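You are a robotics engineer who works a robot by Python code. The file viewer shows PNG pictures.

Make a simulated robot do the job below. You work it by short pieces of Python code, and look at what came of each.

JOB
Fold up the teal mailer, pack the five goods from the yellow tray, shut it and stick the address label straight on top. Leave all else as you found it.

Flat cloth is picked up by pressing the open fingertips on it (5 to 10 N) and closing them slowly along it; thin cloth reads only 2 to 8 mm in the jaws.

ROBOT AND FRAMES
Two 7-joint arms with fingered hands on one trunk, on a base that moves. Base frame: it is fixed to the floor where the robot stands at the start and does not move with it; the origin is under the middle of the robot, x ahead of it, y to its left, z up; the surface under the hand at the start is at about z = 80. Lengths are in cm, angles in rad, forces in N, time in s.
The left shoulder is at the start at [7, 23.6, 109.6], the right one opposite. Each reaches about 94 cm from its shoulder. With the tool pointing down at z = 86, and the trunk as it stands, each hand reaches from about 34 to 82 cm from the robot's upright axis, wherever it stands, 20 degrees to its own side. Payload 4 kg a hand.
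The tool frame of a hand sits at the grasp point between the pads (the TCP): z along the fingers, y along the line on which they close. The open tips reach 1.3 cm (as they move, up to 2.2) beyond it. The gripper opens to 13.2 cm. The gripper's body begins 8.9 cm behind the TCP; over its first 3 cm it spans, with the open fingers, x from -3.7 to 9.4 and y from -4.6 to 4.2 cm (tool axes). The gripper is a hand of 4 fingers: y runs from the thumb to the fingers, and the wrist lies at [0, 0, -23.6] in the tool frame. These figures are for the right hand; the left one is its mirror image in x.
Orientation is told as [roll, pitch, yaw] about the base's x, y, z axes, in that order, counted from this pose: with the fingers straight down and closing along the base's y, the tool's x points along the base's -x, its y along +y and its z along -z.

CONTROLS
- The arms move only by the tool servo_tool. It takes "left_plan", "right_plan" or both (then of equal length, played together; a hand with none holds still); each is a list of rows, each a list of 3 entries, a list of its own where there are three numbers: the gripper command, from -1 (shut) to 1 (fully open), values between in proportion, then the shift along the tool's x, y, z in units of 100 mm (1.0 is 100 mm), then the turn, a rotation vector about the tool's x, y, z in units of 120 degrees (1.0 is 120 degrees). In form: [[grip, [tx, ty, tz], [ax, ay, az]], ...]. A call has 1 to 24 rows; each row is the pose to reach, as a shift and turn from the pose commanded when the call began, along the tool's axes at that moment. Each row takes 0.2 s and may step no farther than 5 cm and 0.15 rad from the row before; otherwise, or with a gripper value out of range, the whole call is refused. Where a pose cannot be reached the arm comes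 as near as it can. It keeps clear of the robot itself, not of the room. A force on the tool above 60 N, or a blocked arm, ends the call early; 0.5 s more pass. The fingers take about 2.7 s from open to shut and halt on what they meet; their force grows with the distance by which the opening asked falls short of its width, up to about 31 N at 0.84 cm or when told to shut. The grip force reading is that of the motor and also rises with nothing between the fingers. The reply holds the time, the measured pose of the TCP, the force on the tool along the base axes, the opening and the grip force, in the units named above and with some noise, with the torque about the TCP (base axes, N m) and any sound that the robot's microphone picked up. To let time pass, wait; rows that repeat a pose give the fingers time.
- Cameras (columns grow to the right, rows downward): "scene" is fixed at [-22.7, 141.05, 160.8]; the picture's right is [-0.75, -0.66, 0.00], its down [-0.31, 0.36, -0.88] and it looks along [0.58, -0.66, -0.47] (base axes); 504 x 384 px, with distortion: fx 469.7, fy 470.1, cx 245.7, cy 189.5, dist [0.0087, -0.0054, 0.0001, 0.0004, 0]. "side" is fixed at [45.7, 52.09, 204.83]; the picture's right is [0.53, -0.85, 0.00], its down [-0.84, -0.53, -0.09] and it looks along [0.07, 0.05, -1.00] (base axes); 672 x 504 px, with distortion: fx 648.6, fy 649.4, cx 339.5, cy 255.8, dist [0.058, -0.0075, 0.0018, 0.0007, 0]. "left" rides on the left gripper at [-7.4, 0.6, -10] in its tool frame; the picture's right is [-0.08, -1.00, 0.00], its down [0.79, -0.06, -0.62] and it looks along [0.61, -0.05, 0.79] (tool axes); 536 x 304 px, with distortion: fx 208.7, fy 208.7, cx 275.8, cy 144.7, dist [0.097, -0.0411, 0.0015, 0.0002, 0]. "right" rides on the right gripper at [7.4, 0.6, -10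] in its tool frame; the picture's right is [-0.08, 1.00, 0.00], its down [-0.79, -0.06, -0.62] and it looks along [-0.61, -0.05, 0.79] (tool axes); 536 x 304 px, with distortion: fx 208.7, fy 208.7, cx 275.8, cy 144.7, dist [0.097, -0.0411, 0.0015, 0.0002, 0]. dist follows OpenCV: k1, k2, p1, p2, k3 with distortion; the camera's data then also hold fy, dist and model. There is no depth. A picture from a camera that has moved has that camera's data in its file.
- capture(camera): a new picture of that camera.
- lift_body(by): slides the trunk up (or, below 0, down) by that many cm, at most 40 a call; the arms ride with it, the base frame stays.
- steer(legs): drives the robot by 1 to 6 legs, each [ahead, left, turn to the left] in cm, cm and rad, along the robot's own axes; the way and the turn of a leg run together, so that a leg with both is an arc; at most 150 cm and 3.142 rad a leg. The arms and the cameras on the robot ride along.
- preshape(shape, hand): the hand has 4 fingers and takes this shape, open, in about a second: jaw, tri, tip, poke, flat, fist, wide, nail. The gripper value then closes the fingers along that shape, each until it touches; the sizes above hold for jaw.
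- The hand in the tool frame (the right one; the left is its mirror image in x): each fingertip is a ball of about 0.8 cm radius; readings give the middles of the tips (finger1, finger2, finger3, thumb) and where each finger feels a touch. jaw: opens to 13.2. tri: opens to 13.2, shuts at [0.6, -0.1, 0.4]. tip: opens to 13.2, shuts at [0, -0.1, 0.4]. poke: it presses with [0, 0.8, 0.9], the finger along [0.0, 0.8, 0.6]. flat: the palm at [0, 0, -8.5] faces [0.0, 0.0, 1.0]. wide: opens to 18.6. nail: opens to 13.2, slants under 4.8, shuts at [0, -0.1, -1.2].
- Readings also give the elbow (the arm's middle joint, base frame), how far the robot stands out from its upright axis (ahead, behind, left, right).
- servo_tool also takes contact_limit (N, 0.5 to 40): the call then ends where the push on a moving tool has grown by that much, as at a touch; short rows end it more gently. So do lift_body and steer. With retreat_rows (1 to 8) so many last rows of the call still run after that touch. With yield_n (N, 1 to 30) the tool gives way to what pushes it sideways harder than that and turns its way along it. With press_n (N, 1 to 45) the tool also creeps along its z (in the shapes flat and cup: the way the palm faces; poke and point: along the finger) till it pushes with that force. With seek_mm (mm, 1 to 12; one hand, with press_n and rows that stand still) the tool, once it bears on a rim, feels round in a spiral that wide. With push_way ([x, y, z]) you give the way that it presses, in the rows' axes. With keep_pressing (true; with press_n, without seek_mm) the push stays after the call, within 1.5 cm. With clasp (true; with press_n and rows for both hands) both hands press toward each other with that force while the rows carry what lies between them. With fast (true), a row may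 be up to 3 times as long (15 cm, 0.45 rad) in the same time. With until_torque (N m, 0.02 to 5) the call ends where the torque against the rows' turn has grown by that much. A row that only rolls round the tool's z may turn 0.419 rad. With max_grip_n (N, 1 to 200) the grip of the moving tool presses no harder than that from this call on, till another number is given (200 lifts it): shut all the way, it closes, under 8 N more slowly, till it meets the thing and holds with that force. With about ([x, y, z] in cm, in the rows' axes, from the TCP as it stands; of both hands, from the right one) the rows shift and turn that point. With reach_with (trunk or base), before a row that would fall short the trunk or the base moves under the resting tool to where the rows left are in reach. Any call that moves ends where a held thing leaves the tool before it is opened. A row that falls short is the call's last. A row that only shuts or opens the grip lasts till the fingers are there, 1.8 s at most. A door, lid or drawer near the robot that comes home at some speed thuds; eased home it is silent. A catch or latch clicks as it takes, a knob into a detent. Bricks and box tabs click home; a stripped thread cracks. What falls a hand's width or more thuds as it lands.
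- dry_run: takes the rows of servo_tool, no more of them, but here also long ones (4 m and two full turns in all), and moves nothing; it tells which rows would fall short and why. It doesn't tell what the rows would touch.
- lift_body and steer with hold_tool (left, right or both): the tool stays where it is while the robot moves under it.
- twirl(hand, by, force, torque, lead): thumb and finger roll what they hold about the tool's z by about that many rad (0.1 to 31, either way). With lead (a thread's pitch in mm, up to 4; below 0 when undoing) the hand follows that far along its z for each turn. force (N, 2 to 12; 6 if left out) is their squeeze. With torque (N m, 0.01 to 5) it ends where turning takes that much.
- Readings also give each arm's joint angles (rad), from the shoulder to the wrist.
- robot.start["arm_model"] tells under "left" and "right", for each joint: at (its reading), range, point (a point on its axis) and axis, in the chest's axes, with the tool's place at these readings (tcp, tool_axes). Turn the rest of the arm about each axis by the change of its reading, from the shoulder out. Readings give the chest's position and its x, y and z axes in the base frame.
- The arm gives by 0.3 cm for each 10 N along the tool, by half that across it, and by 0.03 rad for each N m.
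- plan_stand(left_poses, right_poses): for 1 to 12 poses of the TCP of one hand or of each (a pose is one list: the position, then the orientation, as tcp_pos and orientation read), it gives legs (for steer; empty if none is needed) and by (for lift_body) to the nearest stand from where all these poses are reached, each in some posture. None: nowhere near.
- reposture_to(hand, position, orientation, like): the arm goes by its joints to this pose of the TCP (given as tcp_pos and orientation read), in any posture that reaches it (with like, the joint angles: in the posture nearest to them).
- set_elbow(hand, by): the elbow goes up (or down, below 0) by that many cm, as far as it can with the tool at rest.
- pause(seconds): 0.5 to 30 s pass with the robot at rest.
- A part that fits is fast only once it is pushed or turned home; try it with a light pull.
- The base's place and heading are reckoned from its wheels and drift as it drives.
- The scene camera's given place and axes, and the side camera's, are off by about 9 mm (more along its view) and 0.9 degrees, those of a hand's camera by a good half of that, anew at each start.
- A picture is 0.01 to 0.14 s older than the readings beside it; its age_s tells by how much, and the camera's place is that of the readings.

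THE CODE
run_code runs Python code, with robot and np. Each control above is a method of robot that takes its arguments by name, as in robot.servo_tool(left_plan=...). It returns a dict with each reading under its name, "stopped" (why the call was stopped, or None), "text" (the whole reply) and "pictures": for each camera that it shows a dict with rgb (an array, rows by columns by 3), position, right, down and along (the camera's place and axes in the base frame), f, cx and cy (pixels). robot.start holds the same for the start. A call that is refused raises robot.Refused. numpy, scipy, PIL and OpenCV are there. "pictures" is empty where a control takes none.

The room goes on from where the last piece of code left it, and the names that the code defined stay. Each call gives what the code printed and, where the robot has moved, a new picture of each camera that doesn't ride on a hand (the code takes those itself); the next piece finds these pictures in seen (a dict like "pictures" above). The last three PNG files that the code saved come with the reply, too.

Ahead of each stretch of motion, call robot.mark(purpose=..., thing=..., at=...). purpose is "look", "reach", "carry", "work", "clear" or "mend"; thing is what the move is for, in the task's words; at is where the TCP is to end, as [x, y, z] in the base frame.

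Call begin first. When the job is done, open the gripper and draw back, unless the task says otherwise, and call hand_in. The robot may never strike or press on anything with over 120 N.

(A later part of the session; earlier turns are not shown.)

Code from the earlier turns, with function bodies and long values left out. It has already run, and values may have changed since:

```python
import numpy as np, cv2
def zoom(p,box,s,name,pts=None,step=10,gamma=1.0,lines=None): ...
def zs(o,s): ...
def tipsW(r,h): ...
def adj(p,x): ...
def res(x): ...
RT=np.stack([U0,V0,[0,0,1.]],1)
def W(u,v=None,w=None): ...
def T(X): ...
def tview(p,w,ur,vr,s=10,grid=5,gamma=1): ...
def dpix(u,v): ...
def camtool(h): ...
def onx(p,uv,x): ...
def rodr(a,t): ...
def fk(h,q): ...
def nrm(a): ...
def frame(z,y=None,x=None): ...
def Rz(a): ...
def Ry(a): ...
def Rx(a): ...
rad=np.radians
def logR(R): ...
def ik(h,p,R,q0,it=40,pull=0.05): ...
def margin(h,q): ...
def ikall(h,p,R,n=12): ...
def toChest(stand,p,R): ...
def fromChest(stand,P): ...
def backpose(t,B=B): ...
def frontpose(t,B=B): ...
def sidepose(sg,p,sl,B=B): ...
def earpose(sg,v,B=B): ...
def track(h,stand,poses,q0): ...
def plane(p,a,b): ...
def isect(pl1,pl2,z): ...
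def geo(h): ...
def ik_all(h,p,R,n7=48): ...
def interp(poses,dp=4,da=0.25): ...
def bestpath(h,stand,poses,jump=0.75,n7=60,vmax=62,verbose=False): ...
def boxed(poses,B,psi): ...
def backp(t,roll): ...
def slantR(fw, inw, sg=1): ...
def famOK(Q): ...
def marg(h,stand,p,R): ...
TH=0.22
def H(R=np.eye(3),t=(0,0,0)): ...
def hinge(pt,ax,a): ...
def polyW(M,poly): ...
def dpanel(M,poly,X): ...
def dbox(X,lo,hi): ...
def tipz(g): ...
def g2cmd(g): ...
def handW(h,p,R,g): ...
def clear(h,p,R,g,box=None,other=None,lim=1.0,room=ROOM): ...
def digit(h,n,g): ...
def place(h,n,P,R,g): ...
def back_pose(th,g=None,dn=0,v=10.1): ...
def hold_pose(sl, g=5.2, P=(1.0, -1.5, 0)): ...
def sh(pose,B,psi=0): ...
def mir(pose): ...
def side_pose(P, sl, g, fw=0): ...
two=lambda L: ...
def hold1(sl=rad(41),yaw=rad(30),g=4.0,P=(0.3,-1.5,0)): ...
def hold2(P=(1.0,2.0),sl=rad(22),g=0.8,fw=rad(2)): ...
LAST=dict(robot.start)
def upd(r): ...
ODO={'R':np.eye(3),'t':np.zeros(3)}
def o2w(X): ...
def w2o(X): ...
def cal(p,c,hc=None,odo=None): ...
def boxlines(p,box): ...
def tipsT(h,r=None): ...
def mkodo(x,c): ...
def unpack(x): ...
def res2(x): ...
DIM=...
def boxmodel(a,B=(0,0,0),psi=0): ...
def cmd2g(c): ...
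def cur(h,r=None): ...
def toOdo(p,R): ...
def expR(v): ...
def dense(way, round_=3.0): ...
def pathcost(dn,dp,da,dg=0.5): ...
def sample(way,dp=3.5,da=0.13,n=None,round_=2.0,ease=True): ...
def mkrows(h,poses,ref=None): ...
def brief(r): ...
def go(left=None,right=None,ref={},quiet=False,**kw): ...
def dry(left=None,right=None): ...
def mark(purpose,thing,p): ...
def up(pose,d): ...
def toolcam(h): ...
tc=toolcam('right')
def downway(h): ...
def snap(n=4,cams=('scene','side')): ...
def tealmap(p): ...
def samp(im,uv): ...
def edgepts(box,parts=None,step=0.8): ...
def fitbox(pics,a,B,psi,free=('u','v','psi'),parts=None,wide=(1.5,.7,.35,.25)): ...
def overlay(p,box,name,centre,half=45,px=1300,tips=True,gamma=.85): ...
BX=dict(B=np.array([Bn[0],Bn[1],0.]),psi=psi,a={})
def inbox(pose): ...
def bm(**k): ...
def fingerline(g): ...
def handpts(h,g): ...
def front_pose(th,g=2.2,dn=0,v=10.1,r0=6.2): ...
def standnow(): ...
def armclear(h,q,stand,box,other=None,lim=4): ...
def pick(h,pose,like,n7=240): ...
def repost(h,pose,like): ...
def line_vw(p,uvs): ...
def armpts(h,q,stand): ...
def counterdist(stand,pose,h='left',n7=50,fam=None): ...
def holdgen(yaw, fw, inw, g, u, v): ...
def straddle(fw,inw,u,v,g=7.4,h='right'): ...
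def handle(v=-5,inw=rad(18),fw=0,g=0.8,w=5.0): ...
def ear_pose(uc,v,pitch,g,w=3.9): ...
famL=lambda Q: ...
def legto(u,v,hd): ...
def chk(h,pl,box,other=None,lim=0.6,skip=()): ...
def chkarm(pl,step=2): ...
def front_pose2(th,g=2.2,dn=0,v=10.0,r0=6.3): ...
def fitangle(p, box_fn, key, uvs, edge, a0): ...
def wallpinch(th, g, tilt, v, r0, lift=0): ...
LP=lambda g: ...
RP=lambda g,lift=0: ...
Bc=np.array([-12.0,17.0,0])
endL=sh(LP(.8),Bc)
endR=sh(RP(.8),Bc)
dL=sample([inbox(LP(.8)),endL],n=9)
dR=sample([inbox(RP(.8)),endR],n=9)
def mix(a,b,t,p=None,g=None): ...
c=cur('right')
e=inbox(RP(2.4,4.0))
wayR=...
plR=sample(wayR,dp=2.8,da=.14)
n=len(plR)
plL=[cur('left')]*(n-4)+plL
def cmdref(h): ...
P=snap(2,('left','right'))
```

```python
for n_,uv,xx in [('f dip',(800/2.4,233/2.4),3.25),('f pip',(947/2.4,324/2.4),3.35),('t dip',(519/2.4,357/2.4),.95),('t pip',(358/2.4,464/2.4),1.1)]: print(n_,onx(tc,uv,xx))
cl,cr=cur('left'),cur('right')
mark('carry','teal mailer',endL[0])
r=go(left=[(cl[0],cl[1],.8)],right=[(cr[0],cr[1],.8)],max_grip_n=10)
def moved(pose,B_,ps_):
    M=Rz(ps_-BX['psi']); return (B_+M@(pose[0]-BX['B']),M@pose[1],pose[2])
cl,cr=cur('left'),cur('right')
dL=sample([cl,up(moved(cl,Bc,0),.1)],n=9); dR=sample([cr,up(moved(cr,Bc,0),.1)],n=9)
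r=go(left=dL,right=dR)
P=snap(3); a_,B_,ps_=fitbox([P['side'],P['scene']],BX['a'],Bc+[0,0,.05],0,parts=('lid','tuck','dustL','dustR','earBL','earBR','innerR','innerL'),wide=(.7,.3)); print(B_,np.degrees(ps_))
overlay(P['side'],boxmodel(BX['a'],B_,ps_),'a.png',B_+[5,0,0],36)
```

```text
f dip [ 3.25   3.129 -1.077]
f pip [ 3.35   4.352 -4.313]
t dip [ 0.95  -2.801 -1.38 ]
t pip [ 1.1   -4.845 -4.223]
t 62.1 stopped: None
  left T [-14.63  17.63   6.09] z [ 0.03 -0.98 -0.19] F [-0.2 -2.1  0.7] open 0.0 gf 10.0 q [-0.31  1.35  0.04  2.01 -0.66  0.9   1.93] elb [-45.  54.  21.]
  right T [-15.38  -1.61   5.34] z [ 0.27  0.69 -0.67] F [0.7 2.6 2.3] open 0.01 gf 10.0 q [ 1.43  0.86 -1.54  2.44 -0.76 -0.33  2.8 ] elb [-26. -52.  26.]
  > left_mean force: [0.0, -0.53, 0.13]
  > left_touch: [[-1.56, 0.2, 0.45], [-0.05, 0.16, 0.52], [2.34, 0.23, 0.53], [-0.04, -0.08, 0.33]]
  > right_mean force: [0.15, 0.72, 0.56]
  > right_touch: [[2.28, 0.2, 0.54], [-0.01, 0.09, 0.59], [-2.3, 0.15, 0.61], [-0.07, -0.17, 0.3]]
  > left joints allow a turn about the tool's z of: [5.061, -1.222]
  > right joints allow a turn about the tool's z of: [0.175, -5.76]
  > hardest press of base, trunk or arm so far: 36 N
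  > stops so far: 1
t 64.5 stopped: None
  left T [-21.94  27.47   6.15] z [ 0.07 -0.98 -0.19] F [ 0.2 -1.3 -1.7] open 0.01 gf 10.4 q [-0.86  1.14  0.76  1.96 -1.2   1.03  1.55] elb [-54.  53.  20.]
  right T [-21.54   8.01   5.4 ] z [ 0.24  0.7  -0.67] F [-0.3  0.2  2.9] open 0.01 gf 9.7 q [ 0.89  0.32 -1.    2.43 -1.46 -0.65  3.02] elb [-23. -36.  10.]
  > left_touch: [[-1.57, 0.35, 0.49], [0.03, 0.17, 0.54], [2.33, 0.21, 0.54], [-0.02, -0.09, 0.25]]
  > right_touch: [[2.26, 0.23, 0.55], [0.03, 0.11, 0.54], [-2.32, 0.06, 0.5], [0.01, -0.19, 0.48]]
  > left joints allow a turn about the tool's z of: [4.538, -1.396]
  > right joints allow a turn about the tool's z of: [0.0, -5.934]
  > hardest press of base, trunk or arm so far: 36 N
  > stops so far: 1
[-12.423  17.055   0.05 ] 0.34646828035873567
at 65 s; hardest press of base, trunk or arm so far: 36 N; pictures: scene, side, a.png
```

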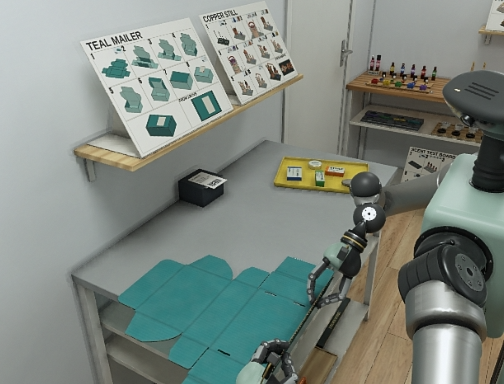

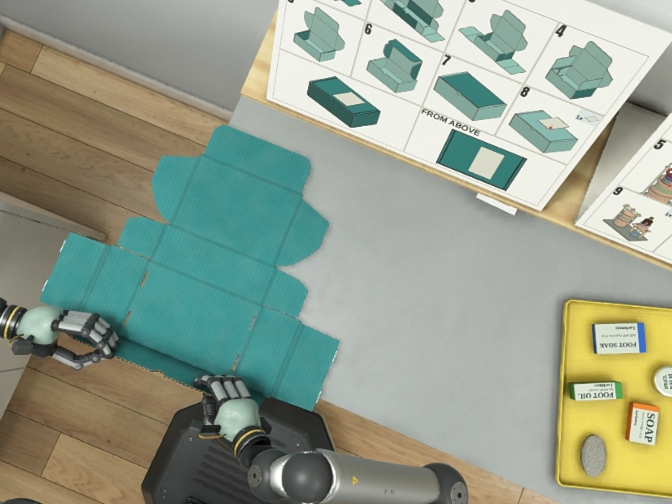

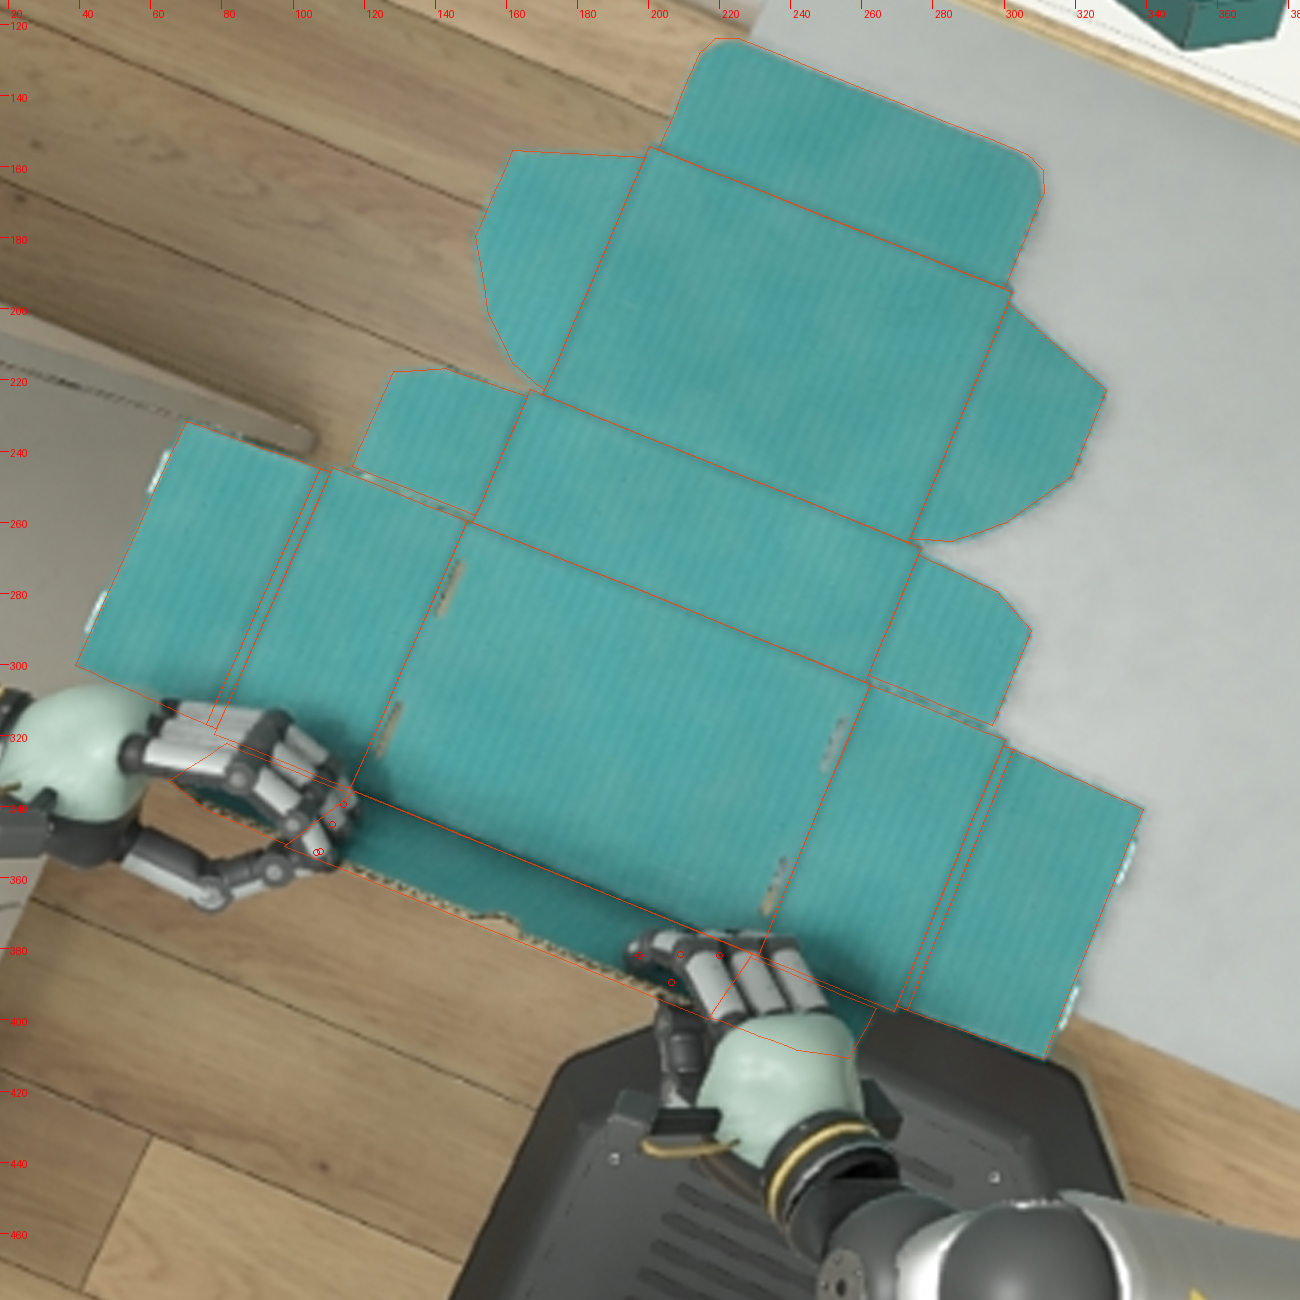

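```python
BX['B']=np.array([B_[0],B_[1],0]); BX['psi']=ps_; DIM['te']=37.55
def fingerline(g):
    gs=[0.8,1.6,4.0,7.4]
    return [np.array([2.6,-9.2]),np.array([np.interp(g,gs,[3.9,4.5,5.6,5.65]),np.interp(g,gs,[-4.1,-4.25,-4.85,-4.85])]),np.array([np.interp(g,gs,[2.3,3.05,4.95,6.9]),np.interp(g,gs,[-1.1,-1.15,-1.55,-1.75])]),np.array([g,.5])]
stand=standnow(); print(stand)
def twopoint(h,zdir,ydir,g,fin,P):
    a=digit(h,'th',g); b=digit(h,fin,g); e=nrm(b-a)
    z=nrm(np.array([0,0,1.])-e*e[2]); Mt=np.stack([np.cross(e,z),e,z],1)
    y=nrm(ydir); R=frame(np.asarray(zdir)-y*(y@np.asarray(zdir)),y=y)@Mt.T
    return (np.array([P[0],P[1],TH+.92])-R@(a+b)/2,R,g)
def showik(h,pose,n=4):
    Q=famOK(ik_all(h,*toChest(stand,*pose[:2]),120)) if h=='right' else ik_all(h,*toChest(stand,*pose[:2]),120)
    print(h,pose[0].round(1),len(Q))
    for q in Q[np.linspace(0,len(Q)-1,n).astype(int)] if len(Q) else []: print('    ',q.round(2),fromChest(stand,fk(h,q)[2][3]).round(0),armclear(h,q,stand,bm(),lim=5)[:2])
for pit,yaw in ((50,0),(35,0),(50,20),(35,15)):
    M=Rz(rad(yaw)); hp=inbox(twopoint('right',M@[0,np.cos(rad(pit)),-np.sin(rad(pit))],M@[1,0,0],4.5,'fo',(1.8,-24.6)))
    print(pit,yaw,[k for k in clear('right',*hp,bm(back=135),lim=2) if k[2] not in('table','innerR','spineR','sideR')]); showik('right',hp)
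for u,v in ((-7,17.5),(7,17.5),(0,10)): showik('right',inbox(mir(ear_pose(u,v,rad(25),2.3))))
```

```text
(np.float64(-55.397793885230776), np.float64(-2.6900806016433987), np.float64(-0.042383115043994134), np.float64(29.689999999999998))
50 0 [(1.8, 'fcT', 'earBR')]
right [-10.7  -6.9   2.2] 8
     [ 1.07  0.75 -1.01  2.04 -1.27  0.06  2.45] [-26. -50.  18.] []
     [ 1.5   0.84 -1.59  2.08 -0.88  0.18  2.55] [-25. -52.  28.] []
     [ 1.86  0.78 -2.07  2.1  -0.55  0.24  2.65] [-25. -50.  36.] []
     [ 2.19  0.55 -2.56  2.11 -0.08  0.28  2.8 ] [-24. -45.  45.] []
35 0 []
right [-10.7  -7.2   2.3] 9
     [ 0.64  0.69 -0.55  1.99 -1.34  0.1   2.19] [-32. -48.   9.] []
     [ 0.95  0.91 -1.04  2.03 -0.96  0.23  2.29] [-31. -53.  17.] []
     [ 1.54  0.97 -1.83  2.06 -0.48  0.33  2.45] [-29. -54.  28.] []
     [ 1.96  0.8  -2.43  2.07 -0.04  0.36  2.6 ] [-26. -51.  37.] []
50 20 [(0.5, 'fcT', 'earBR'), (1.0, 'fc', 'earBR'), (2.0, 'fmT', 'earBR')]
right [-10.9  -7.    2.2] 10
     [ 1.27  0.69 -1.22  1.83 -1.3   0.33  2.09] [-23. -48.  22.] []
     [ 1.68  0.72 -1.81  1.89 -0.84  0.5   2.24] [-23. -48.  32.] []
     [ 1.97  0.62 -2.23  1.92 -0.46  0.57  2.39] [-22. -46.  39.] []
     [ 2.15  0.47 -2.55  1.93 -0.09  0.6   2.55] [-22. -42.  45.] []
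35 15 [(1.8, 'fcT', 'earBR')]
right [-10.7  -7.3   2.3] 12
     [ 0.94  0.72 -0.9   1.8  -1.31  0.37  1.99] [-27. -49.  15.] []
     [ 1.32  0.85 -1.47  1.86 -0.87  0.54  2.14] [-26. -52.  24.] []
     [ 1.76  0.8  -2.11  1.9  -0.37  0.63  2.34] [-25. -51.  33.] []
     [ 2.02  0.62 -2.56  1.9   0.1   0.65  2.55] [-23. -47.  40.] []
right [-19.3  -0.5   3.9] 7
     [ 0.34  0.53 -0.39  2.25 -1.33 -0.03  2.5 ] [-38. -44.   2.] []
     [ 0.76  0.91 -1.05  2.28 -0.73  0.09  2.6 ] [-33. -53.  14.] []
     [ 1.41  0.96 -1.85  2.29 -0.26  0.13  2.7 ] [-29. -54.  25.] []
     [ 1.88  0.75 -2.48  2.29  0.19  0.13  2.8 ] [-25. -50.  35.] []
right [-5.3 -0.4  3.9] 15
     [ 0.67  0.44 -0.52  1.72 -1.34  0.08  2.29] [-28. -41.   6.] []
     [ 1.    0.72 -1.12  1.8  -0.82  0.32  2.5 ] [-26. -48.  16.] []
     [ 1.49  0.77 -1.84  1.84 -0.26  0.42  2.75] [-24. -50.  27.] []
     [ 1.86  0.58 -2.43  1.84  0.28  0.42  3.  ] [-21. -45.  36.] []
right [-12.4   7.1   3.9] 13
     [ 0.49  0.23 -0.45  1.93 -1.43 -0.2   2.39] [-31. -34.   1.] [(4.6, 'arm', 'table')]
     [ 0.9   0.62 -1.12  2.   -0.78  0.05  2.6 ] [-26. -46.  12.] []
     [ 1.42  0.67 -1.8   2.03 -0.26  0.14  2.8 ] [-22. -47.  25.] []
     [ 1.83  0.48 -2.37  2.03  0.25  0.14  3.  ] [-19. -42.  36.] []
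at 65 s; hardest press of base, trunk or arm so far: 36 N; pictures: none, as the robot has not moved
```

```python
def back_pose(th,g=2.35,dn=0,v=10.2,roll=None,dive=0,rc=None):
    if roll is None: roll=np.interp(th,[0,40,118,140],[41,80,80,100])
    if rc is None: rc=np.interp(th,[0,40,78,120],[7.3,6.5,6.1,9.0])
    t=rad(th); ro=rad(roll); rho=ro-t; tilt=rad(np.interp(th,[10,70],[0,12]))
    r=np.array([np.cos(t),0,np.sin(t)]); n=np.array([-np.sin(t),0,np.cos(t)])
    R=Rx(rad(dive))@frame(np.array([0,-1,0])*np.cos(tilt)-np.sin(tilt)*r,x=[-np.cos(ro),0,-np.sin(ro)])
    ds=[R@digit('left',k,g) for k in ('fc','fm','fo')]; d=max(ds,key=lambda d:d@n); mid=R@np.array([0,0,.5])
    p=np.array([7.75,0,TH/2])+(rc-mid@r)*r+(dn-0.8-TH/2-d@n)*n+np.array([0,v-mid[1],0])
    return (p,R,g)
M=Rz(rad(8)); holdR=inbox(twopoint('right',M@[0,np.cos(rad(42)),-np.sin(rad(42))],M@[1,0,0],4.3,'fo',(1.9,-24.8)))
ths=np.r_[0:134:10,134]
for t in ths:
    ps=inbox(back_pose(t)); print(t,[k for k in clear('left',*ps,bm(back=t),None,0.7) if k[0]<.65 and not(k[1][0]=='f' and k[2] in('back','lid','dustL','earBL') and k[0]>.15)][:7],round(float(counterdist(stand,ps,fam=famL)),1))
c=cur('left')
e1=inbox(back_pose(0,3.8,-0.9,19.6,48,32,7.8)); e2=inbox(back_pose(0,3.6,-1.1,15.0,45,14,7.6)); e3=inbox(back_pose(0,2.9,-0.45,10.2,43,0,7.4))
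wayL=[c,(c[0]+[-.3,.3,1],c[1],2.0),mix(c,e1,.15,c[0]+[0,1.5,5.5],2.6),mix(c,e1,.6,inbox((np.array([4,16,10.5]),c[1],0))[0],3.4),up(e1,[0,0,4.5]),e1,e2,e3]
plL=sample(wayL,dp=2.6,da=.14,round_=1.6)
chk('left',plL,bm(),None,.8); chkarm(plL,1)
for ps in (e1,e2,e3,inbox(back_pose(0))): showik('left',ps,6)
```

```text
0 [(0.0, 'fcT', 'lid'), (0.4, 'thT', 'back'), (0.5, 'palm', 'earBL')] 7.5
10 [(0.0, 'fcT', 'lid'), (0.4, 'thT', 'back'), (0.5, 'palm', 'earBL')] 7.3
20 [(0.0, 'fcT', 'lid'), (0.4, 'thT', 'back'), (0.6, 'palm', 'earBL')] 7.2
30 [(0.0, 'fcT', 'lid'), (0.4, 'thT', 'back')] 7.1
40 [(0.0, 'fcT', 'lid'), (0.4, 'thT', 'back')] 6.9
50 [(-0.0, 'fcT', 'lid')] 6.6
60 [(-0.0, 'fcT', 'lid')] 6.0
70 [(-0.0, 'fcT', 'lid')] 4.9
80 [(-0.0, 'fcT', 'lid'), (-0.0, 'fmT', 'back'), (-0.0, 'foT', 'back'), (0.2, 'cam', 'dustL')] 6.9
90 [(0.0, 'foT', 'back'), (0.3, 'cam', 'dustL')] 5.8
100 [(0.0, 'foT', 'back')] 3.8
110 [(0.0, 'foT', 'back')] 4.4
120 [(-0.0, 'foT', 'back'), (0.6, 'palm', 'dustL'), (0.6, 'thT', 'lid')] 3.8
130 [(-0.0, 'foT', 'back'), (0.5, 'thT', 'lid'), (0.6, 'palm', 'dustL')] 4.1
134 [(-0.0, 'foT', 'back'), (0.4, 'thT', 'lid'), (0.6, 'palm', 'dustL')] 5.3
left 22 rows; near: [(-0.1, 0, 'thT', 'front'), (0.3, 0, 'th', 'front'), (0.4, 17, 'thT', 'earBL'), (0.4, 21, 'fcT', 'lid'), (0.5, 21, 'palm', 'earBL'), (0.5, 21, 'th', 'earBL'), (0.5, 21, 'thT', 'back'), (0.6, 0, 'fmT', 'front'), (0.6, 0, 'foT', 'front'), (0.6, 0, 'th', 'earFL')]
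counter clearance (any elbow) [5.6, 4.5, 4.7, 5.6, 7.2, 7.0, 8.1, 6.8, 5.9, 5.9, 5.2, 4.1, 2.3, 2.7, -0.5, -0.2, -0.3, 0.9, 2.4, 4.3, 6.4, 7.5]
left [ 3.  37.2 -0.7] 47
     [ 1.72  1.03 -2.49  0.99  0.01  1.42 -3.  ] [-27.  48.  30.] [(4.6, 'arm', 'counter')]
     [ 1.65  1.01 -2.54  0.92  0.56  1.43 -2.55] [-27.  48.  29.] [(1.7, 'arm', 'counter')]
     [ 1.43  0.97 -2.36  0.71  1.04  1.52 -2.09] [-26.  47.  25.] [(-0.2, 'arm', 'counter')]
     [ 1.53  0.7  -2.51  0.46 -1.28  1.82  2.04] [-19.  40.  26.] []
     [ 1.62  0.92 -2.27  0.79 -0.91  1.48  2.5 ] [-24.  46.  29.] []
     [ 1.7   1.02 -2.4   0.97 -0.34  1.43  3.  ] [-26.  48.  30.] []
left [ 2.8 32.6 -0.9] 41
     [ 1.3   1.04 -1.93  0.9  -0.08  1.56 -3.  ] [-27.  48.  23.] [(4.3, 'arm', 'counter')]
     [ 1.21  1.03 -1.9   0.86  0.38  1.58 -2.6 ] [-28.  48.  22.] [(3.6, 'arm', 'counter')]
     [ 1.07  0.96 -1.75  0.72  0.8   1.67 -2.19] [-27.  46.  19.] [(3.5, 'arm', 'counter')]
     [ 0.91  0.78 -1.31  0.44  1.12  1.99 -1.79] [-25.  42.  14.] [(1.6, 'arm', 'innerL'), (3.7, 'arm', 'earFL')]
     [ 1.37  0.9  -2.    0.7  -0.82  1.68  2.6 ] [-24.  45.  24.] []
     [ 1.33  1.   -1.93  0.86 -0.4   1.58  3.  ] [-26.  47.  24.] []
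left [ 2.7 27.8 -0.7] 39
     [ 1.02  0.97 -1.54  0.88 -0.15  1.62 -3.  ] [-28.  46.  18.] [(2.4, 'arm', 'innerL')]
     [ 0.95  0.97 -1.5   0.87  0.24  1.63 -2.65] [-28.  46.  17.] [(1.1, 'arm', 'innerL')]
     [ 0.86  0.89 -1.41  0.76  0.67  1.69 -2.24] [-28.  45.  15.] [(-0.5, 'arm', 'innerL')]
     [ 0.79  0.76 -1.19  0.58  0.98  1.88 -1.89] [-27.  41.  12.] [(-2.8, 'arm', 'innerL'), (2.2, 'arm', 'earFL')]
     [ 1.19  0.84 -1.76  0.67 -0.85  1.77  2.6 ] [-23.  43.  20.] [(5.0, 'arm', 'innerL')]
     [ 1.08  0.94 -1.59  0.83 -0.46  1.65  3.  ] [-26.  46.  19.] [(3.7, 'arm', 'innerL')]
left [ 2.6 27.8 -0.5] 39
     [ 1.03  0.98 -1.54  0.89 -0.19  1.62 -3.  ] [-28.  47.  19.] [(2.7, 'arm', 'innerL')]
     [ 0.96  0.98 -1.51  0.89  0.2   1.62 -2.65] [-28.  47.  17.] [(1.3, 'arm', 'innerL')]
     [ 0.87  0.91 -1.43  0.79  0.63  1.67 -2.24] [-28.  45.  15.] [(-0.1, 'arm', 'innerL')]
     [ 0.79  0.79 -1.23  0.62  0.95  1.83 -1.89] [-27.  42.  12.] [(-2.3, 'arm', 'innerL'), (3.1, 'arm', 'earFL')]
     [ 1.2   0.83 -1.78  0.67 -0.89  1.78  2.6 ] [-23.  43.  20.] []
     [ 1.09  0.94 -1.59  0.83 -0.5   1.65  3.  ] [-26.  46.  19.] [(4.0, 'arm', 'innerL')]
at 65 s; hardest press of base, trunk or arm so far: 36 N; pictures: none, as the robot has not moved
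```

```python
famL=lambda Q:(Q[:,5]>-1)&(Q[:,6]>-1.2)
def back_pose(th,g=2.35,dn=0,v=10.2,roll=None,dive=0,rc=None):
    if roll is None: roll=np.interp(th,[0,40,118,140],[41,80,80,100])
    if rc is None: rc=np.interp(th,[0,40,78,120],[7.3,6.5,6.1,9.0])
    t=rad(th); ro=rad(roll); tilt=rad(np.interp(th,[10,70],[0,7]))
    r=np.array([np.cos(t),0,np.sin(t)]); n=np.array([-np.sin(t),0,np.cos(t)])
    R=Rx(rad(dive))@frame(np.array([0,-1,0])*np.cos(tilt)-np.sin(tilt)*r,x=[-np.cos(ro),0,-np.sin(ro)])
    ds=[R@digit('left',k,g) for k in ('fc','fm','fo')]; d=max(ds,key=lambda d:d@n); mid=R@np.array([0,0,.5])
    p=np.array([7.75,0,TH/2])+(rc-mid@r)*r+(dn-0.8-TH/2-d@n)*n+np.array([0,v-mid[1],0])
    return (p,R,g)
ths=np.r_[0:134:10,134]
chk('left',[inbox(back_pose(t)) for t in ths],lambda i:bm(back=ths[i]),None,1.2,skip=[('f','back'),('f','lid'),('f','dust'),('f','earB'),('th','back'),('th','lid')])
e1=inbox(back_pose(0,4.4,-0.6,18.0,48,36,8.4)); e2=inbox(back_pose(0,4.0,-0.9,14.2,46,16,8.0)); e3=inbox(back_pose(0,2.9,-0.4,10.2,43,0,7.4))
c=cur('left')
wayL=[c,(c[0]+[-.2,.2,.6],c[1],1.8),mix(c,e1,.15,c[0]+[0,1.0,5.5],2.8),mix(c,e1,.6,inbox((np.array([4,14.5,10.5]),c[1],0))[0],3.8),up(e1,[0,-.3,4.5]),e1,e2,e3]
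plL=sample(wayL,dp=2.6,da=.14,round_=1.4)
chk('left',plL[1:],bm(),None,.9); chkarm(plL,1)
c=cur('right')
wayR=[c,(c[0]+[-.1,-.3,.6],c[1],1.8),mix(c,holdR,.2,c[0]+[0,-3,4.8],2.8),mix(c,holdR,.6,c[0]+[4.5,-9,5.5],3.8),up(holdR,3),up(holdR,.5)]
plR=sample(wayR,dp=2.6,round_=1.4,n=len(plL)); chk('right',plR[1:],bm(),None,.9,skip=[('','table')])
dry(left=plL,right=plR)
```

```text
left 15 rows; near: [(0.5, 0, 'palm', 'earBL'), (0.6, 14, 'thT', 'dustL'), (0.7, 0, 'th', 'earBL'), (0.8, 0, 'thT', 'earBL'), (0.8, 1, 'foT', 'table'), (0.8, 13, 'th', 'dustL'), (0.9, 0, 'fcT', 'table'), (0.9, 0, 'fmT', 'table'), (1.0, 8, 'cam', 'dustL'), (1.1, 12, 'palm', 'dustL')]
left 21 rows; near: [(0.3, 0, 'thT', 'front'), (0.4, 20, 'fcT', 'lid'), (0.5, 19, 'fcT', 'dustL'), (0.5, 20, 'palm', 'earBL'), (0.6, 20, 'th', 'earBL'), (0.6, 20, 'thT', 'back'), (0.7, 16, 'fc', 'dustL'), (0.7, 20, 'fc', 'lid'), (0.8, 0, 'palm', 'earFL'), (0.8, 0, 'th', 'front')]
counter clearance (any elbow) [5.6, 4.5, 5.5, 6.9, 7.6, 8.3, 6.5, 8.6, 10.3, 10.3, 9.8, 9.2, 8.9, 9.0, 9.7, 8.8, 7.7, 7.2, 6.1, 6.5, 7.4, 8.1]
right 21 rows; near: [(-0.0, 0, 'thT', 'front'), (0.5, 0, 'th', 'front'), (0.6, 20, 'foT', 'innerR'), (0.6, 20, 'thT', 'innerR'), (0.7, 4, 'thT', 'earFR'), (0.8, 0, 'fcT', 'front'), (0.8, 0, 'fmT', 'front'), (0.8, 0, 'foT', 'front')]
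DRY: left hand would fall short: row 16, 17, 18, 19, 20, 21, 22 (row 16: joint 1, 7 at its end (1 is at the shoulder); short by 1.9 cm and 0.017 rad; another posture of the arm reaches the last pose; with reach_with the robot looks for a place from which the rows are in reach)
right hand would fall short: row 5, 6, 7, 8 (row 5: joint 5, 7 at its end (1 is at the shoulder); short by 1.5 cm and 0.017 rad; another posture of the arm reaches the last pose; with reach_with the robot looks for a place from which the rows are in reach)
left fingertips at the last pose, as now bent (base frame): [[44.7, 87.9, 80.7], [43.3, 87.5, 78.8], [41.7, 87.2, 77.2], [42.2, 87.5, 80.0]]
right fingertips at the last pose, as now bent (base frame): [[35.1, 53.0, 84.3], [36.1, 51.7, 82.6], [37.0, 50.4, 81.0], [34.8, 50.9, 82.5]]
at 65 s; hardest press of base, trunk or arm so far: 36 N; pictures: scene, side
```

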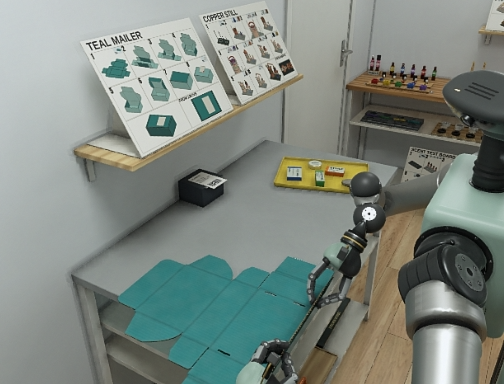

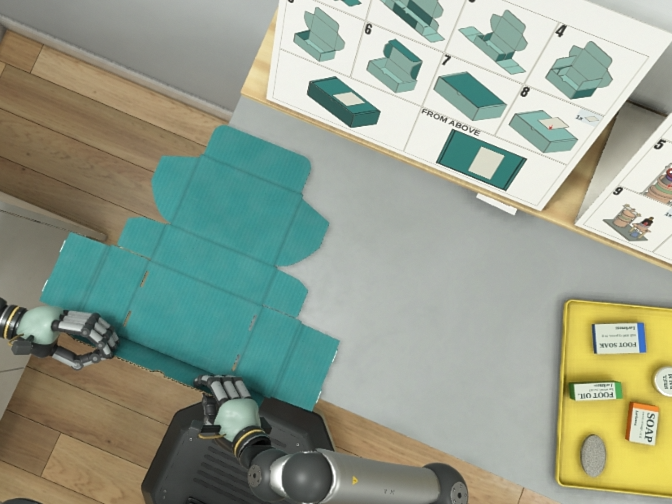

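```python
def dryq(**k):
    a={h+'_plan':mkrows(h,pl) for h,pl in k.items()}
    return robot.dry_run(**a)['text'].split('\n')[0][:150]
c=cur('left')
def rel(p): return inbox((np.array(p,float),np.eye(3),0))[0]
def lway(pit1,roll1,pit2,roll2,w1=10.5,v1=14.5):
    def ori(pit,ro): return Rz(BX['psi'])@Rx(rad(pit))@frame([0,-1,0],x=[-np.cos(rad(ro)),0,-np.sin(rad(ro))])
    return [c,(c[0]+[-.2,.2,.6],c[1],1.8),(c[0]+[0,.5,4.6],ori(8,105),2.8),(rel([0,v1,w1]),ori(pit1,roll1),3.4),(rel([11,16,7.5]),ori(pit2,roll2),4.2),up(e1,[0,-.3,3]),e1,e2,e3]
for a_ in [(0,90,10,70),(5,90,20,70),(0,100,0,90),(10,80,25,55),(-8,90,0,70)]:
    pl=sample(lway(*a_),dp=2.6,da=.14,round_=1.4); print(a_,len(pl),dryq(left=pl[:24]))
c=cur('right')
for pit,yaw in ((35,0),(30,10),(40,15),(25,0)):
    M=Rz(rad(yaw)); Rm=frame(M@[0,np.cos(rad(pit)),-np.sin(rad(pit))],y=M@[1,0,.15])
    wayR=[c,(c[0]+[-.1,-.4,.4],c[1],1.8),(c[0]+[0,-5,3.6],Rm,2.8),(c[0]+[4,-11,3.5],Rm,3.8),up(holdR,3),up(holdR,.5)]
    pl=sample(wayR,dp=2.6,round_=1.4); print(pit,yaw,len(pl),dryq(right=pl))
```

```text
(0, 90, 10, 70) 24 every row is in reach
(5, 90, 20, 70) 23 left hand would fall short: row 16, 17, 18, 19, 20, 21, 22, 23 (row 16: joint 1, 7 at its end (1 is at the shoulder); short by 1.0 cm and 0.052 rad; a
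(0, 100, 0, 90) 26 every row is in reach
(10, 80, 25, 55) 22 left hand would fall short: row 16, 17, 18, 19, 20, 21, 22 (row 16: joint 1, 7 at its end (1 is at the shoulder); short by 2.6 cm and 0.052 rad; anoth
(-8, 90, 0, 70) 25 every row is in reach
35 0 13 every row is in reach
30 10 14 every row is in reach
40 15 14 every row is in reach
25 0 14 every row is in reach
at 65 s; hardest press of base, trunk or arm so far: 36 N; pictures: scene, side
```

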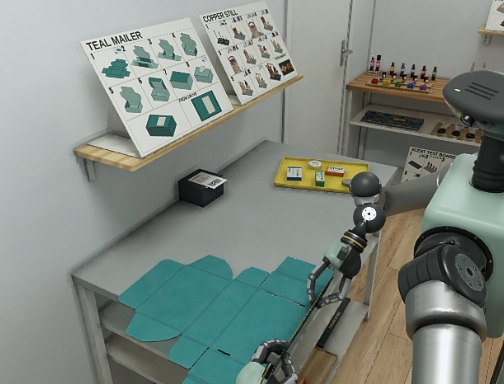

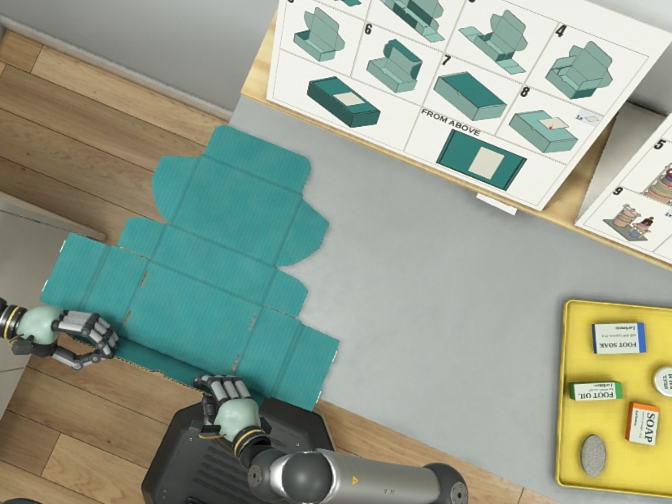

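```python
c=cur('left')
def oriL(pit,ro): return Rz(BX['psi'])@Rx(rad(pit))@frame([0,-1,0],x=[-np.cos(rad(ro)),0,-np.sin(rad(ro))])
wayL=[c,(c[0]+[-.25,.1,.6],c[1],1.8),(c[0]+[0,0,4.8],oriL(6,104),2.8),(rel([1,10.5,11]),oriL(0,92),3.4),(rel([11.5,13,7.5]),oriL(8,72),4.2),up(e1,[0,-.5,3.2])]
plL=sample(wayL,dp=2.6,da=.13,round_=1.4)
pl2=sample([plL[-1],e1,e2,e3],dp=2.2,da=.14,round_=1.2)
chk('left',plL[1:]+pl2,bm(),None,.9); chkarm(plL+pl2,1)
c=cur('right'); Rm=frame([0,np.cos(rad(33)),-np.sin(rad(33))],y=[1,0,.15]); Rm=Rz(rad(4))@Rm
wayR=[c,(c[0]+[-.25,-.3,.4],c[1],1.8),(c[0]+[0,-4,4.2],Rm,2.8),(c[0]+[4,-10,4.2],Rm,3.8),up(holdR,3),up(holdR,.5)]
plR=sample(wayR,dp=2.6,round_=1.4,n=len(plL)); chk('right',plR[1:],bm(),None,.9,skip=[('','table')])
print(len(plL),len(pl2),dryq(left=(plL+pl2)[:24]),dryq(right=plR))
```

```text
left 26 rows; near: [(0.3, 0, 'thT', 'front'), (0.4, 25, 'fcT', 'lid'), (0.5, 24, 'fcT', 'dustL'), (0.5, 25, 'palm', 'earBL'), (0.6, 25, 'th', 'earBL'), (0.6, 25, 'thT', 'back'), (0.7, 0, 'palm', 'earFL'), (0.7, 21, 'fc', 'dustL'), (0.7, 25, 'fc', 'lid'), (0.8, 0, 'th', 'front')]
counter clearance (any elbow) [5.6, 5.7, 5.1, 5.2, 5.3, 5.1, 5.5, 5.8, 5.9, 5.6, 5.4, 5.4, 5.4, 5.8, 6.0, 6.6, 7.5, 8.7, 9.5, 9.0, 8.2, 7.3, 6.6, 6.1, 6.6, 7.5, 8.1]
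right 18 rows; near: [(0.2, 0, 'thT', 'front'), (0.6, 0, 'th', 'front'), (0.6, 4, 'thT', 'earFR'), (0.6, 17, 'foT', 'innerR'), (0.6, 17, 'thT', 'innerR'), (0.8, 0, 'fcT', 'front'), (0.8, 0, 'fmT', 'front'), (0.8, 0, 'foT', 'front')]
19 8 every row is in reach every row is in reach
at 65 s; hardest press of base, trunk or arm so far: 36 N; pictures: scene, side
```

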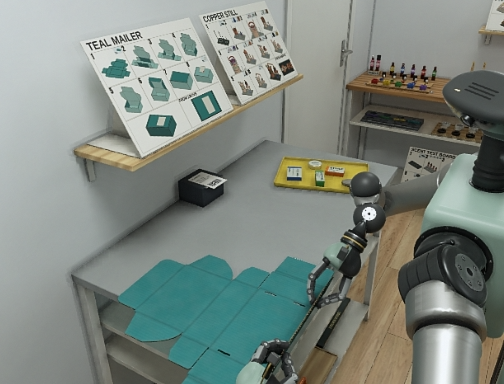

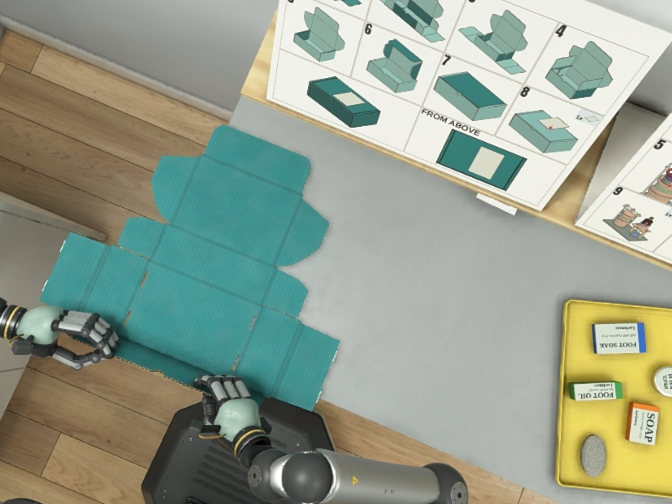

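```python
cl,cr=cur('left'),cur('right')
mark('reach','teal mailer: back wall',plL[-1][0])
wid=lambda pl,g0:[(p,R,max(g,g0)) for p,R,g in pl]
r=go(left=[(cl[0],cl[1],1.9)]+wid(plL,1.9),right=[(cr[0],cr[1],1.9)]+wid(plR,1.9),max_grip_n=200)
print(cur('right')[0]-plR[-1][0],cur('left')[0]-plL[-1][0],tipsT('right'))
P=snap(3,('scene','side','left')); a_,B_,ps_=fitbox([P['side'],P['scene']],BX['a'],BX['B']+[0,0,.05],BX['psi'],parts=('lid','tuck','dustL','dustR','earBL','earBR','innerR','innerL'),wide=(.5,.25)); print(B_,np.degrees(ps_))
zoom(P['left'],(0,0,536,304),2.6,'a.png',lines=boxlines(P['left'],bm()),step=20)
```

```text
t 70.4 stopped: None
  left T [ 3.69 34.99  3.04] z [ 0.01 -0.81 -0.59] F [ 0.  -0.4 -0.4] open 7.05 gf 0.1 q [ 1.71  0.96 -2.12  0.91 -1.21  1.26  2.38] elb [-24.  46.  31.]
  right T [-10.93  -7.2    2.82] z [-0.1   0.73 -0.67] F [-1.  -0.1 -0.9] open 6.96 gf 0.2 q [ 1.02  0.79 -0.98  1.97 -1.22  0.24  2.22] elb [-27. -50.  18.]
  > left joints allow a turn about the tool's z of: [6.109, -0.873]
  > right joints allow a turn about the tool's z of: [0.698, -5.411]
  > hardest press of base, trunk or arm so far: 36 N
  > stops so far: 1
[-0.3    0.14   0.035] [ 0.078 -0.07  -0.053] [[ -7.775  -4.142   4.937]
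 [ -6.971  -5.545   3.3  ]
 [ -6.236  -7.013   1.632]
 [-15.053  -8.123   1.714]]
[-12.366  17.051   0.05 ] 0.31482347606849354
at 70 s; hardest press of base, trunk or arm so far: 36 N; pictures: scene, side, a.png
```

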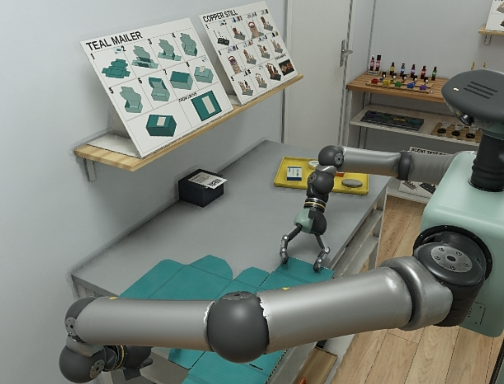

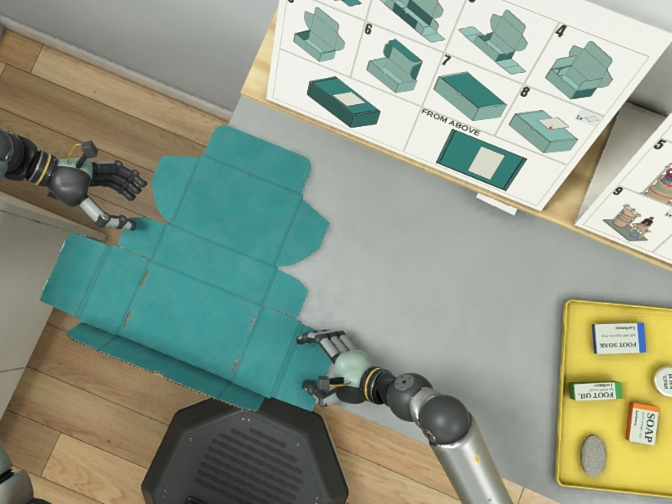

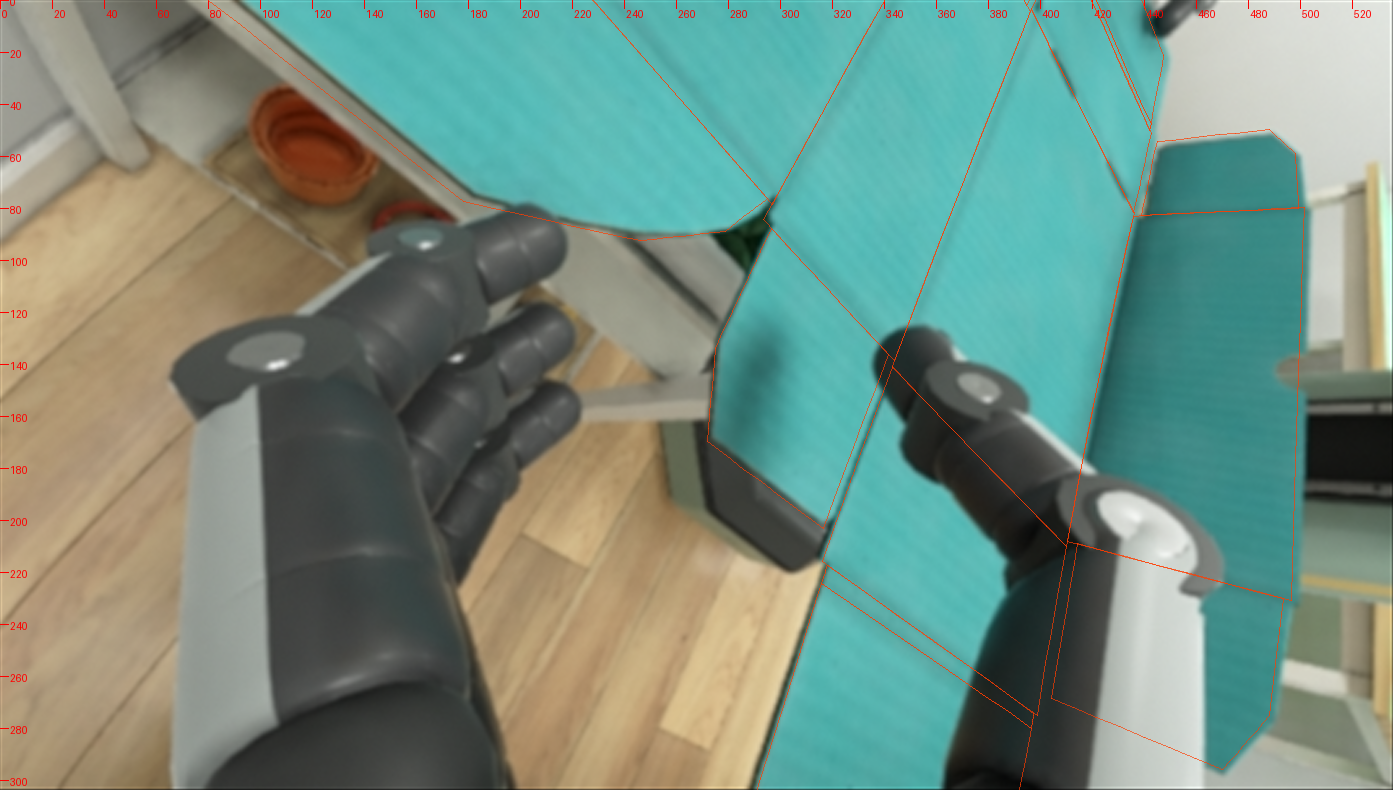

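```python
BX['B']=np.array([B_[0],B_[1],0]); BX['psi']=ps_
c=cur('right'); mark('work','teal mailer: hold the right flap',c[0]-[0,0,.5])
r=go(right=[up(c,[.2,0,-.35]),up(c,[.2,0,-.35]),up(c,[.2,0,-.35])],press_n=20,push_way=downway('right'),keep_pressing=True,quiet=True)
e1=inbox(back_pose(0,4.4,-0.6,18.0,48,36,8.4)); e2=inbox(back_pose(0,4.0,-0.9,14.2,46,16,8.0)); e3=inbox(back_pose(0,2.8,-0.35,10.2,43,0,7.4))
pl2=sample([cur('left'),e1,e2,e3],dp=1.8,da=.12,round_=1.2)
ths=np.r_[3,np.linspace(9,132,18)]
arc=[inbox(back_pose(t)) for t in ths]
t_=dryq(left=pl2+arc[::2]); print(len(pl2),t_)
if t_.startswith('every'):
    mark('reach','teal mailer: back wall',e3[0])
    r=go(left=pl2); print(tipsT('left'),tipsT('right'))
    P=snap(3,('scene','side','left'))
    zoom(P['left'],(0,0,536,304),2.6,'a.png',lines=boxlines(P['left'],bm()),step=20)
```

```text
8 every row is in reach
t 74.0 stopped: None
  left T [ 2.88 27.72 -0.67] z [-0. -1.  0.] F [-0.  -0.1  0.2] open 3.97 gf 0.0 q [ 1.22  0.78 -1.86  0.61 -0.96  1.85  2.47] elb [-22.  42.  20.]
  right T [-10.56  -7.32   2.45] z [-0.11  0.74 -0.67] F [-2.4 -0.7 20.4] open 6.95 gf 0.0 q [ 1.02  0.78 -0.99  1.94 -1.22  0.25  2.21] elb [-27. -50.  17.]
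  > right_touch: [-, -, [-2.73, 4.39, 1.39], [-0.64, -4.99, 1.45]]
  > left joints allow a turn about the tool's z of: [6.283, -0.698]
  > hardest press of base, trunk or arm so far: 36 N
  > stops so far: 1
[[ 6.437 27.252 -1.171]
 [ 4.782 27.254 -2.725]
 [ 3.023 27.187 -4.255]
 [ 1.066 27.48   1.397]] [[ -7.375  -4.26    4.529]
 [ -6.592  -5.657   2.879]
 [ -5.836  -7.106   1.176]
 [-14.745  -8.298   1.379]]
at 74 s; hardest press of base, trunk or arm so far: 36 N; pictures: scene, side, a.png
```

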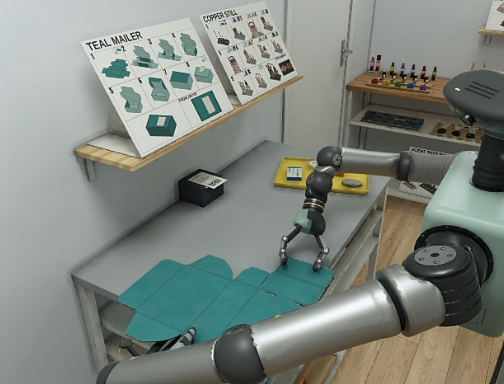

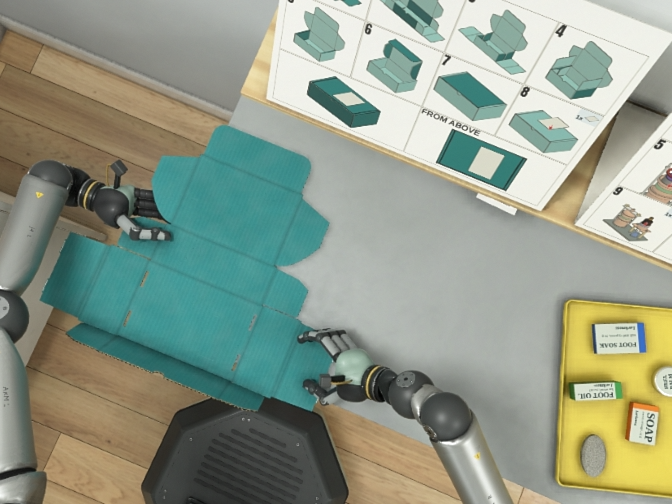

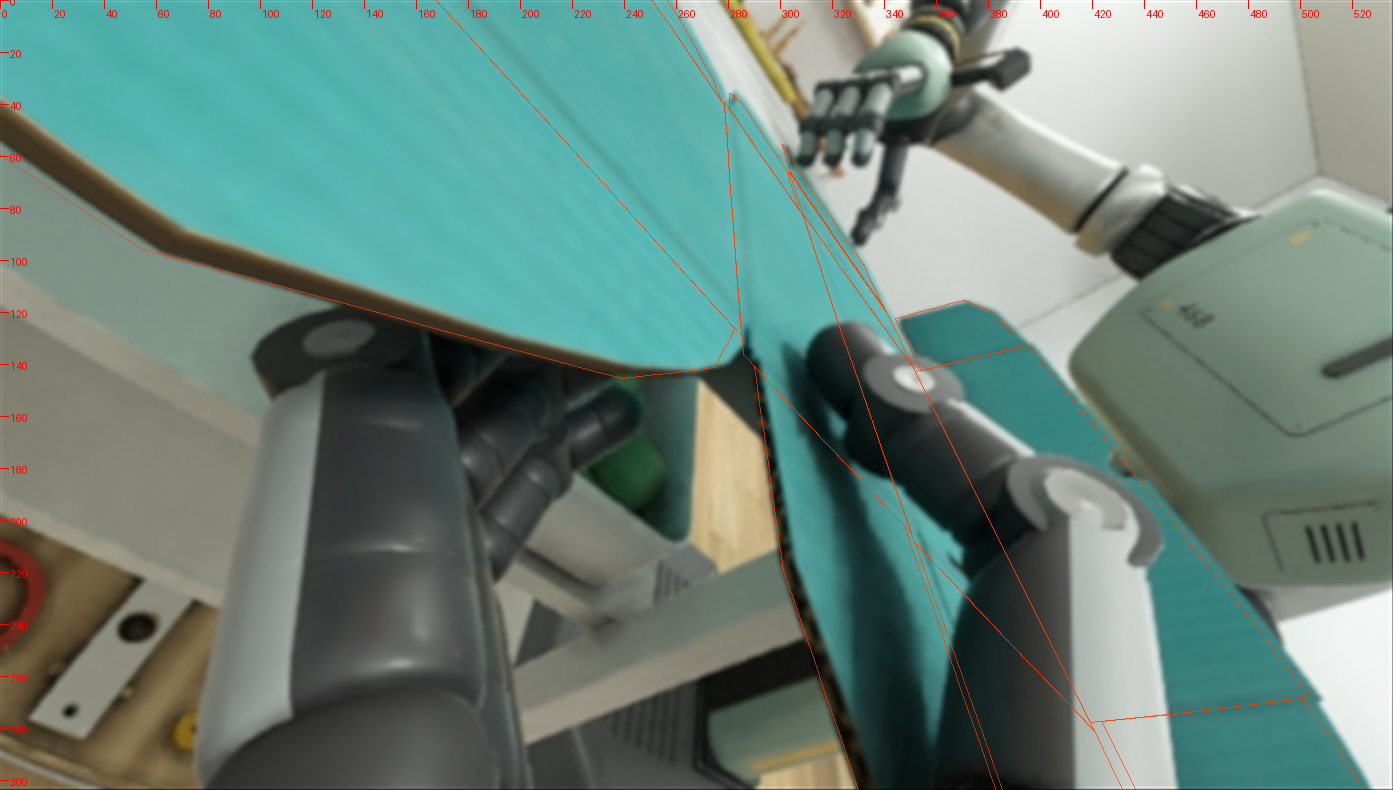

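```python
arc=[inbox(back_pose(t)) for t in (2,7,13,20,27,34,41,48,55,60)]
mark('work','teal mailer: fold the back wall',inbox(back_pose(132))[0])
r=go(left=arc)
P=snap(3,('scene','side','left'))
zoom(P['left'],(0,0,536,304),2.6,'a.png',lines=boxlines(P['left'],bm(back=60)),step=20)
overlay(P['scene'],bm(back=60),'b.png',BX['B']+[5,0,5],36)
overlay(P['side'],bm(back=60),'c.png',BX['B']+[5,0,5],36)
```

```text
t 76.4 stopped: None
  left T [-1.98 28.16  5.99] z [-0.03 -1.   -0.09] F [ 1.8  4.  -0.1] open 3.22 gf 5.1 q [ 1.27  1.13 -1.59  1.14 -1.06  1.48  1.94] elb [-30.  50.  24.]
  right T [-10.57  -7.27   2.46] z [-0.11  0.74 -0.67] F [-2.3  0.1 21.5] open 7.16 gf 0.0 q [ 1.02  0.78 -0.99  1.94 -1.23  0.26  2.21] elb [-27. -50.  18.]
  > left_touch: [[-2.7, 2.47, 0.65], -, -, [0.56, -1.85, 0.34]]
  > right_touch: [-, -, [-2.84, 4.64, 1.52], [-0.69, -5.18, 1.38]]
  > left joints allow a turn about the tool's z of: [6.283, -1.396]
  > hardest press of base, trunk or arm so far: 36 N
  > stops so far: 1
at 76 s; hardest press of base, trunk or arm so far: 36 N; pictures: scene, side, a.png, b.png, c.png
```

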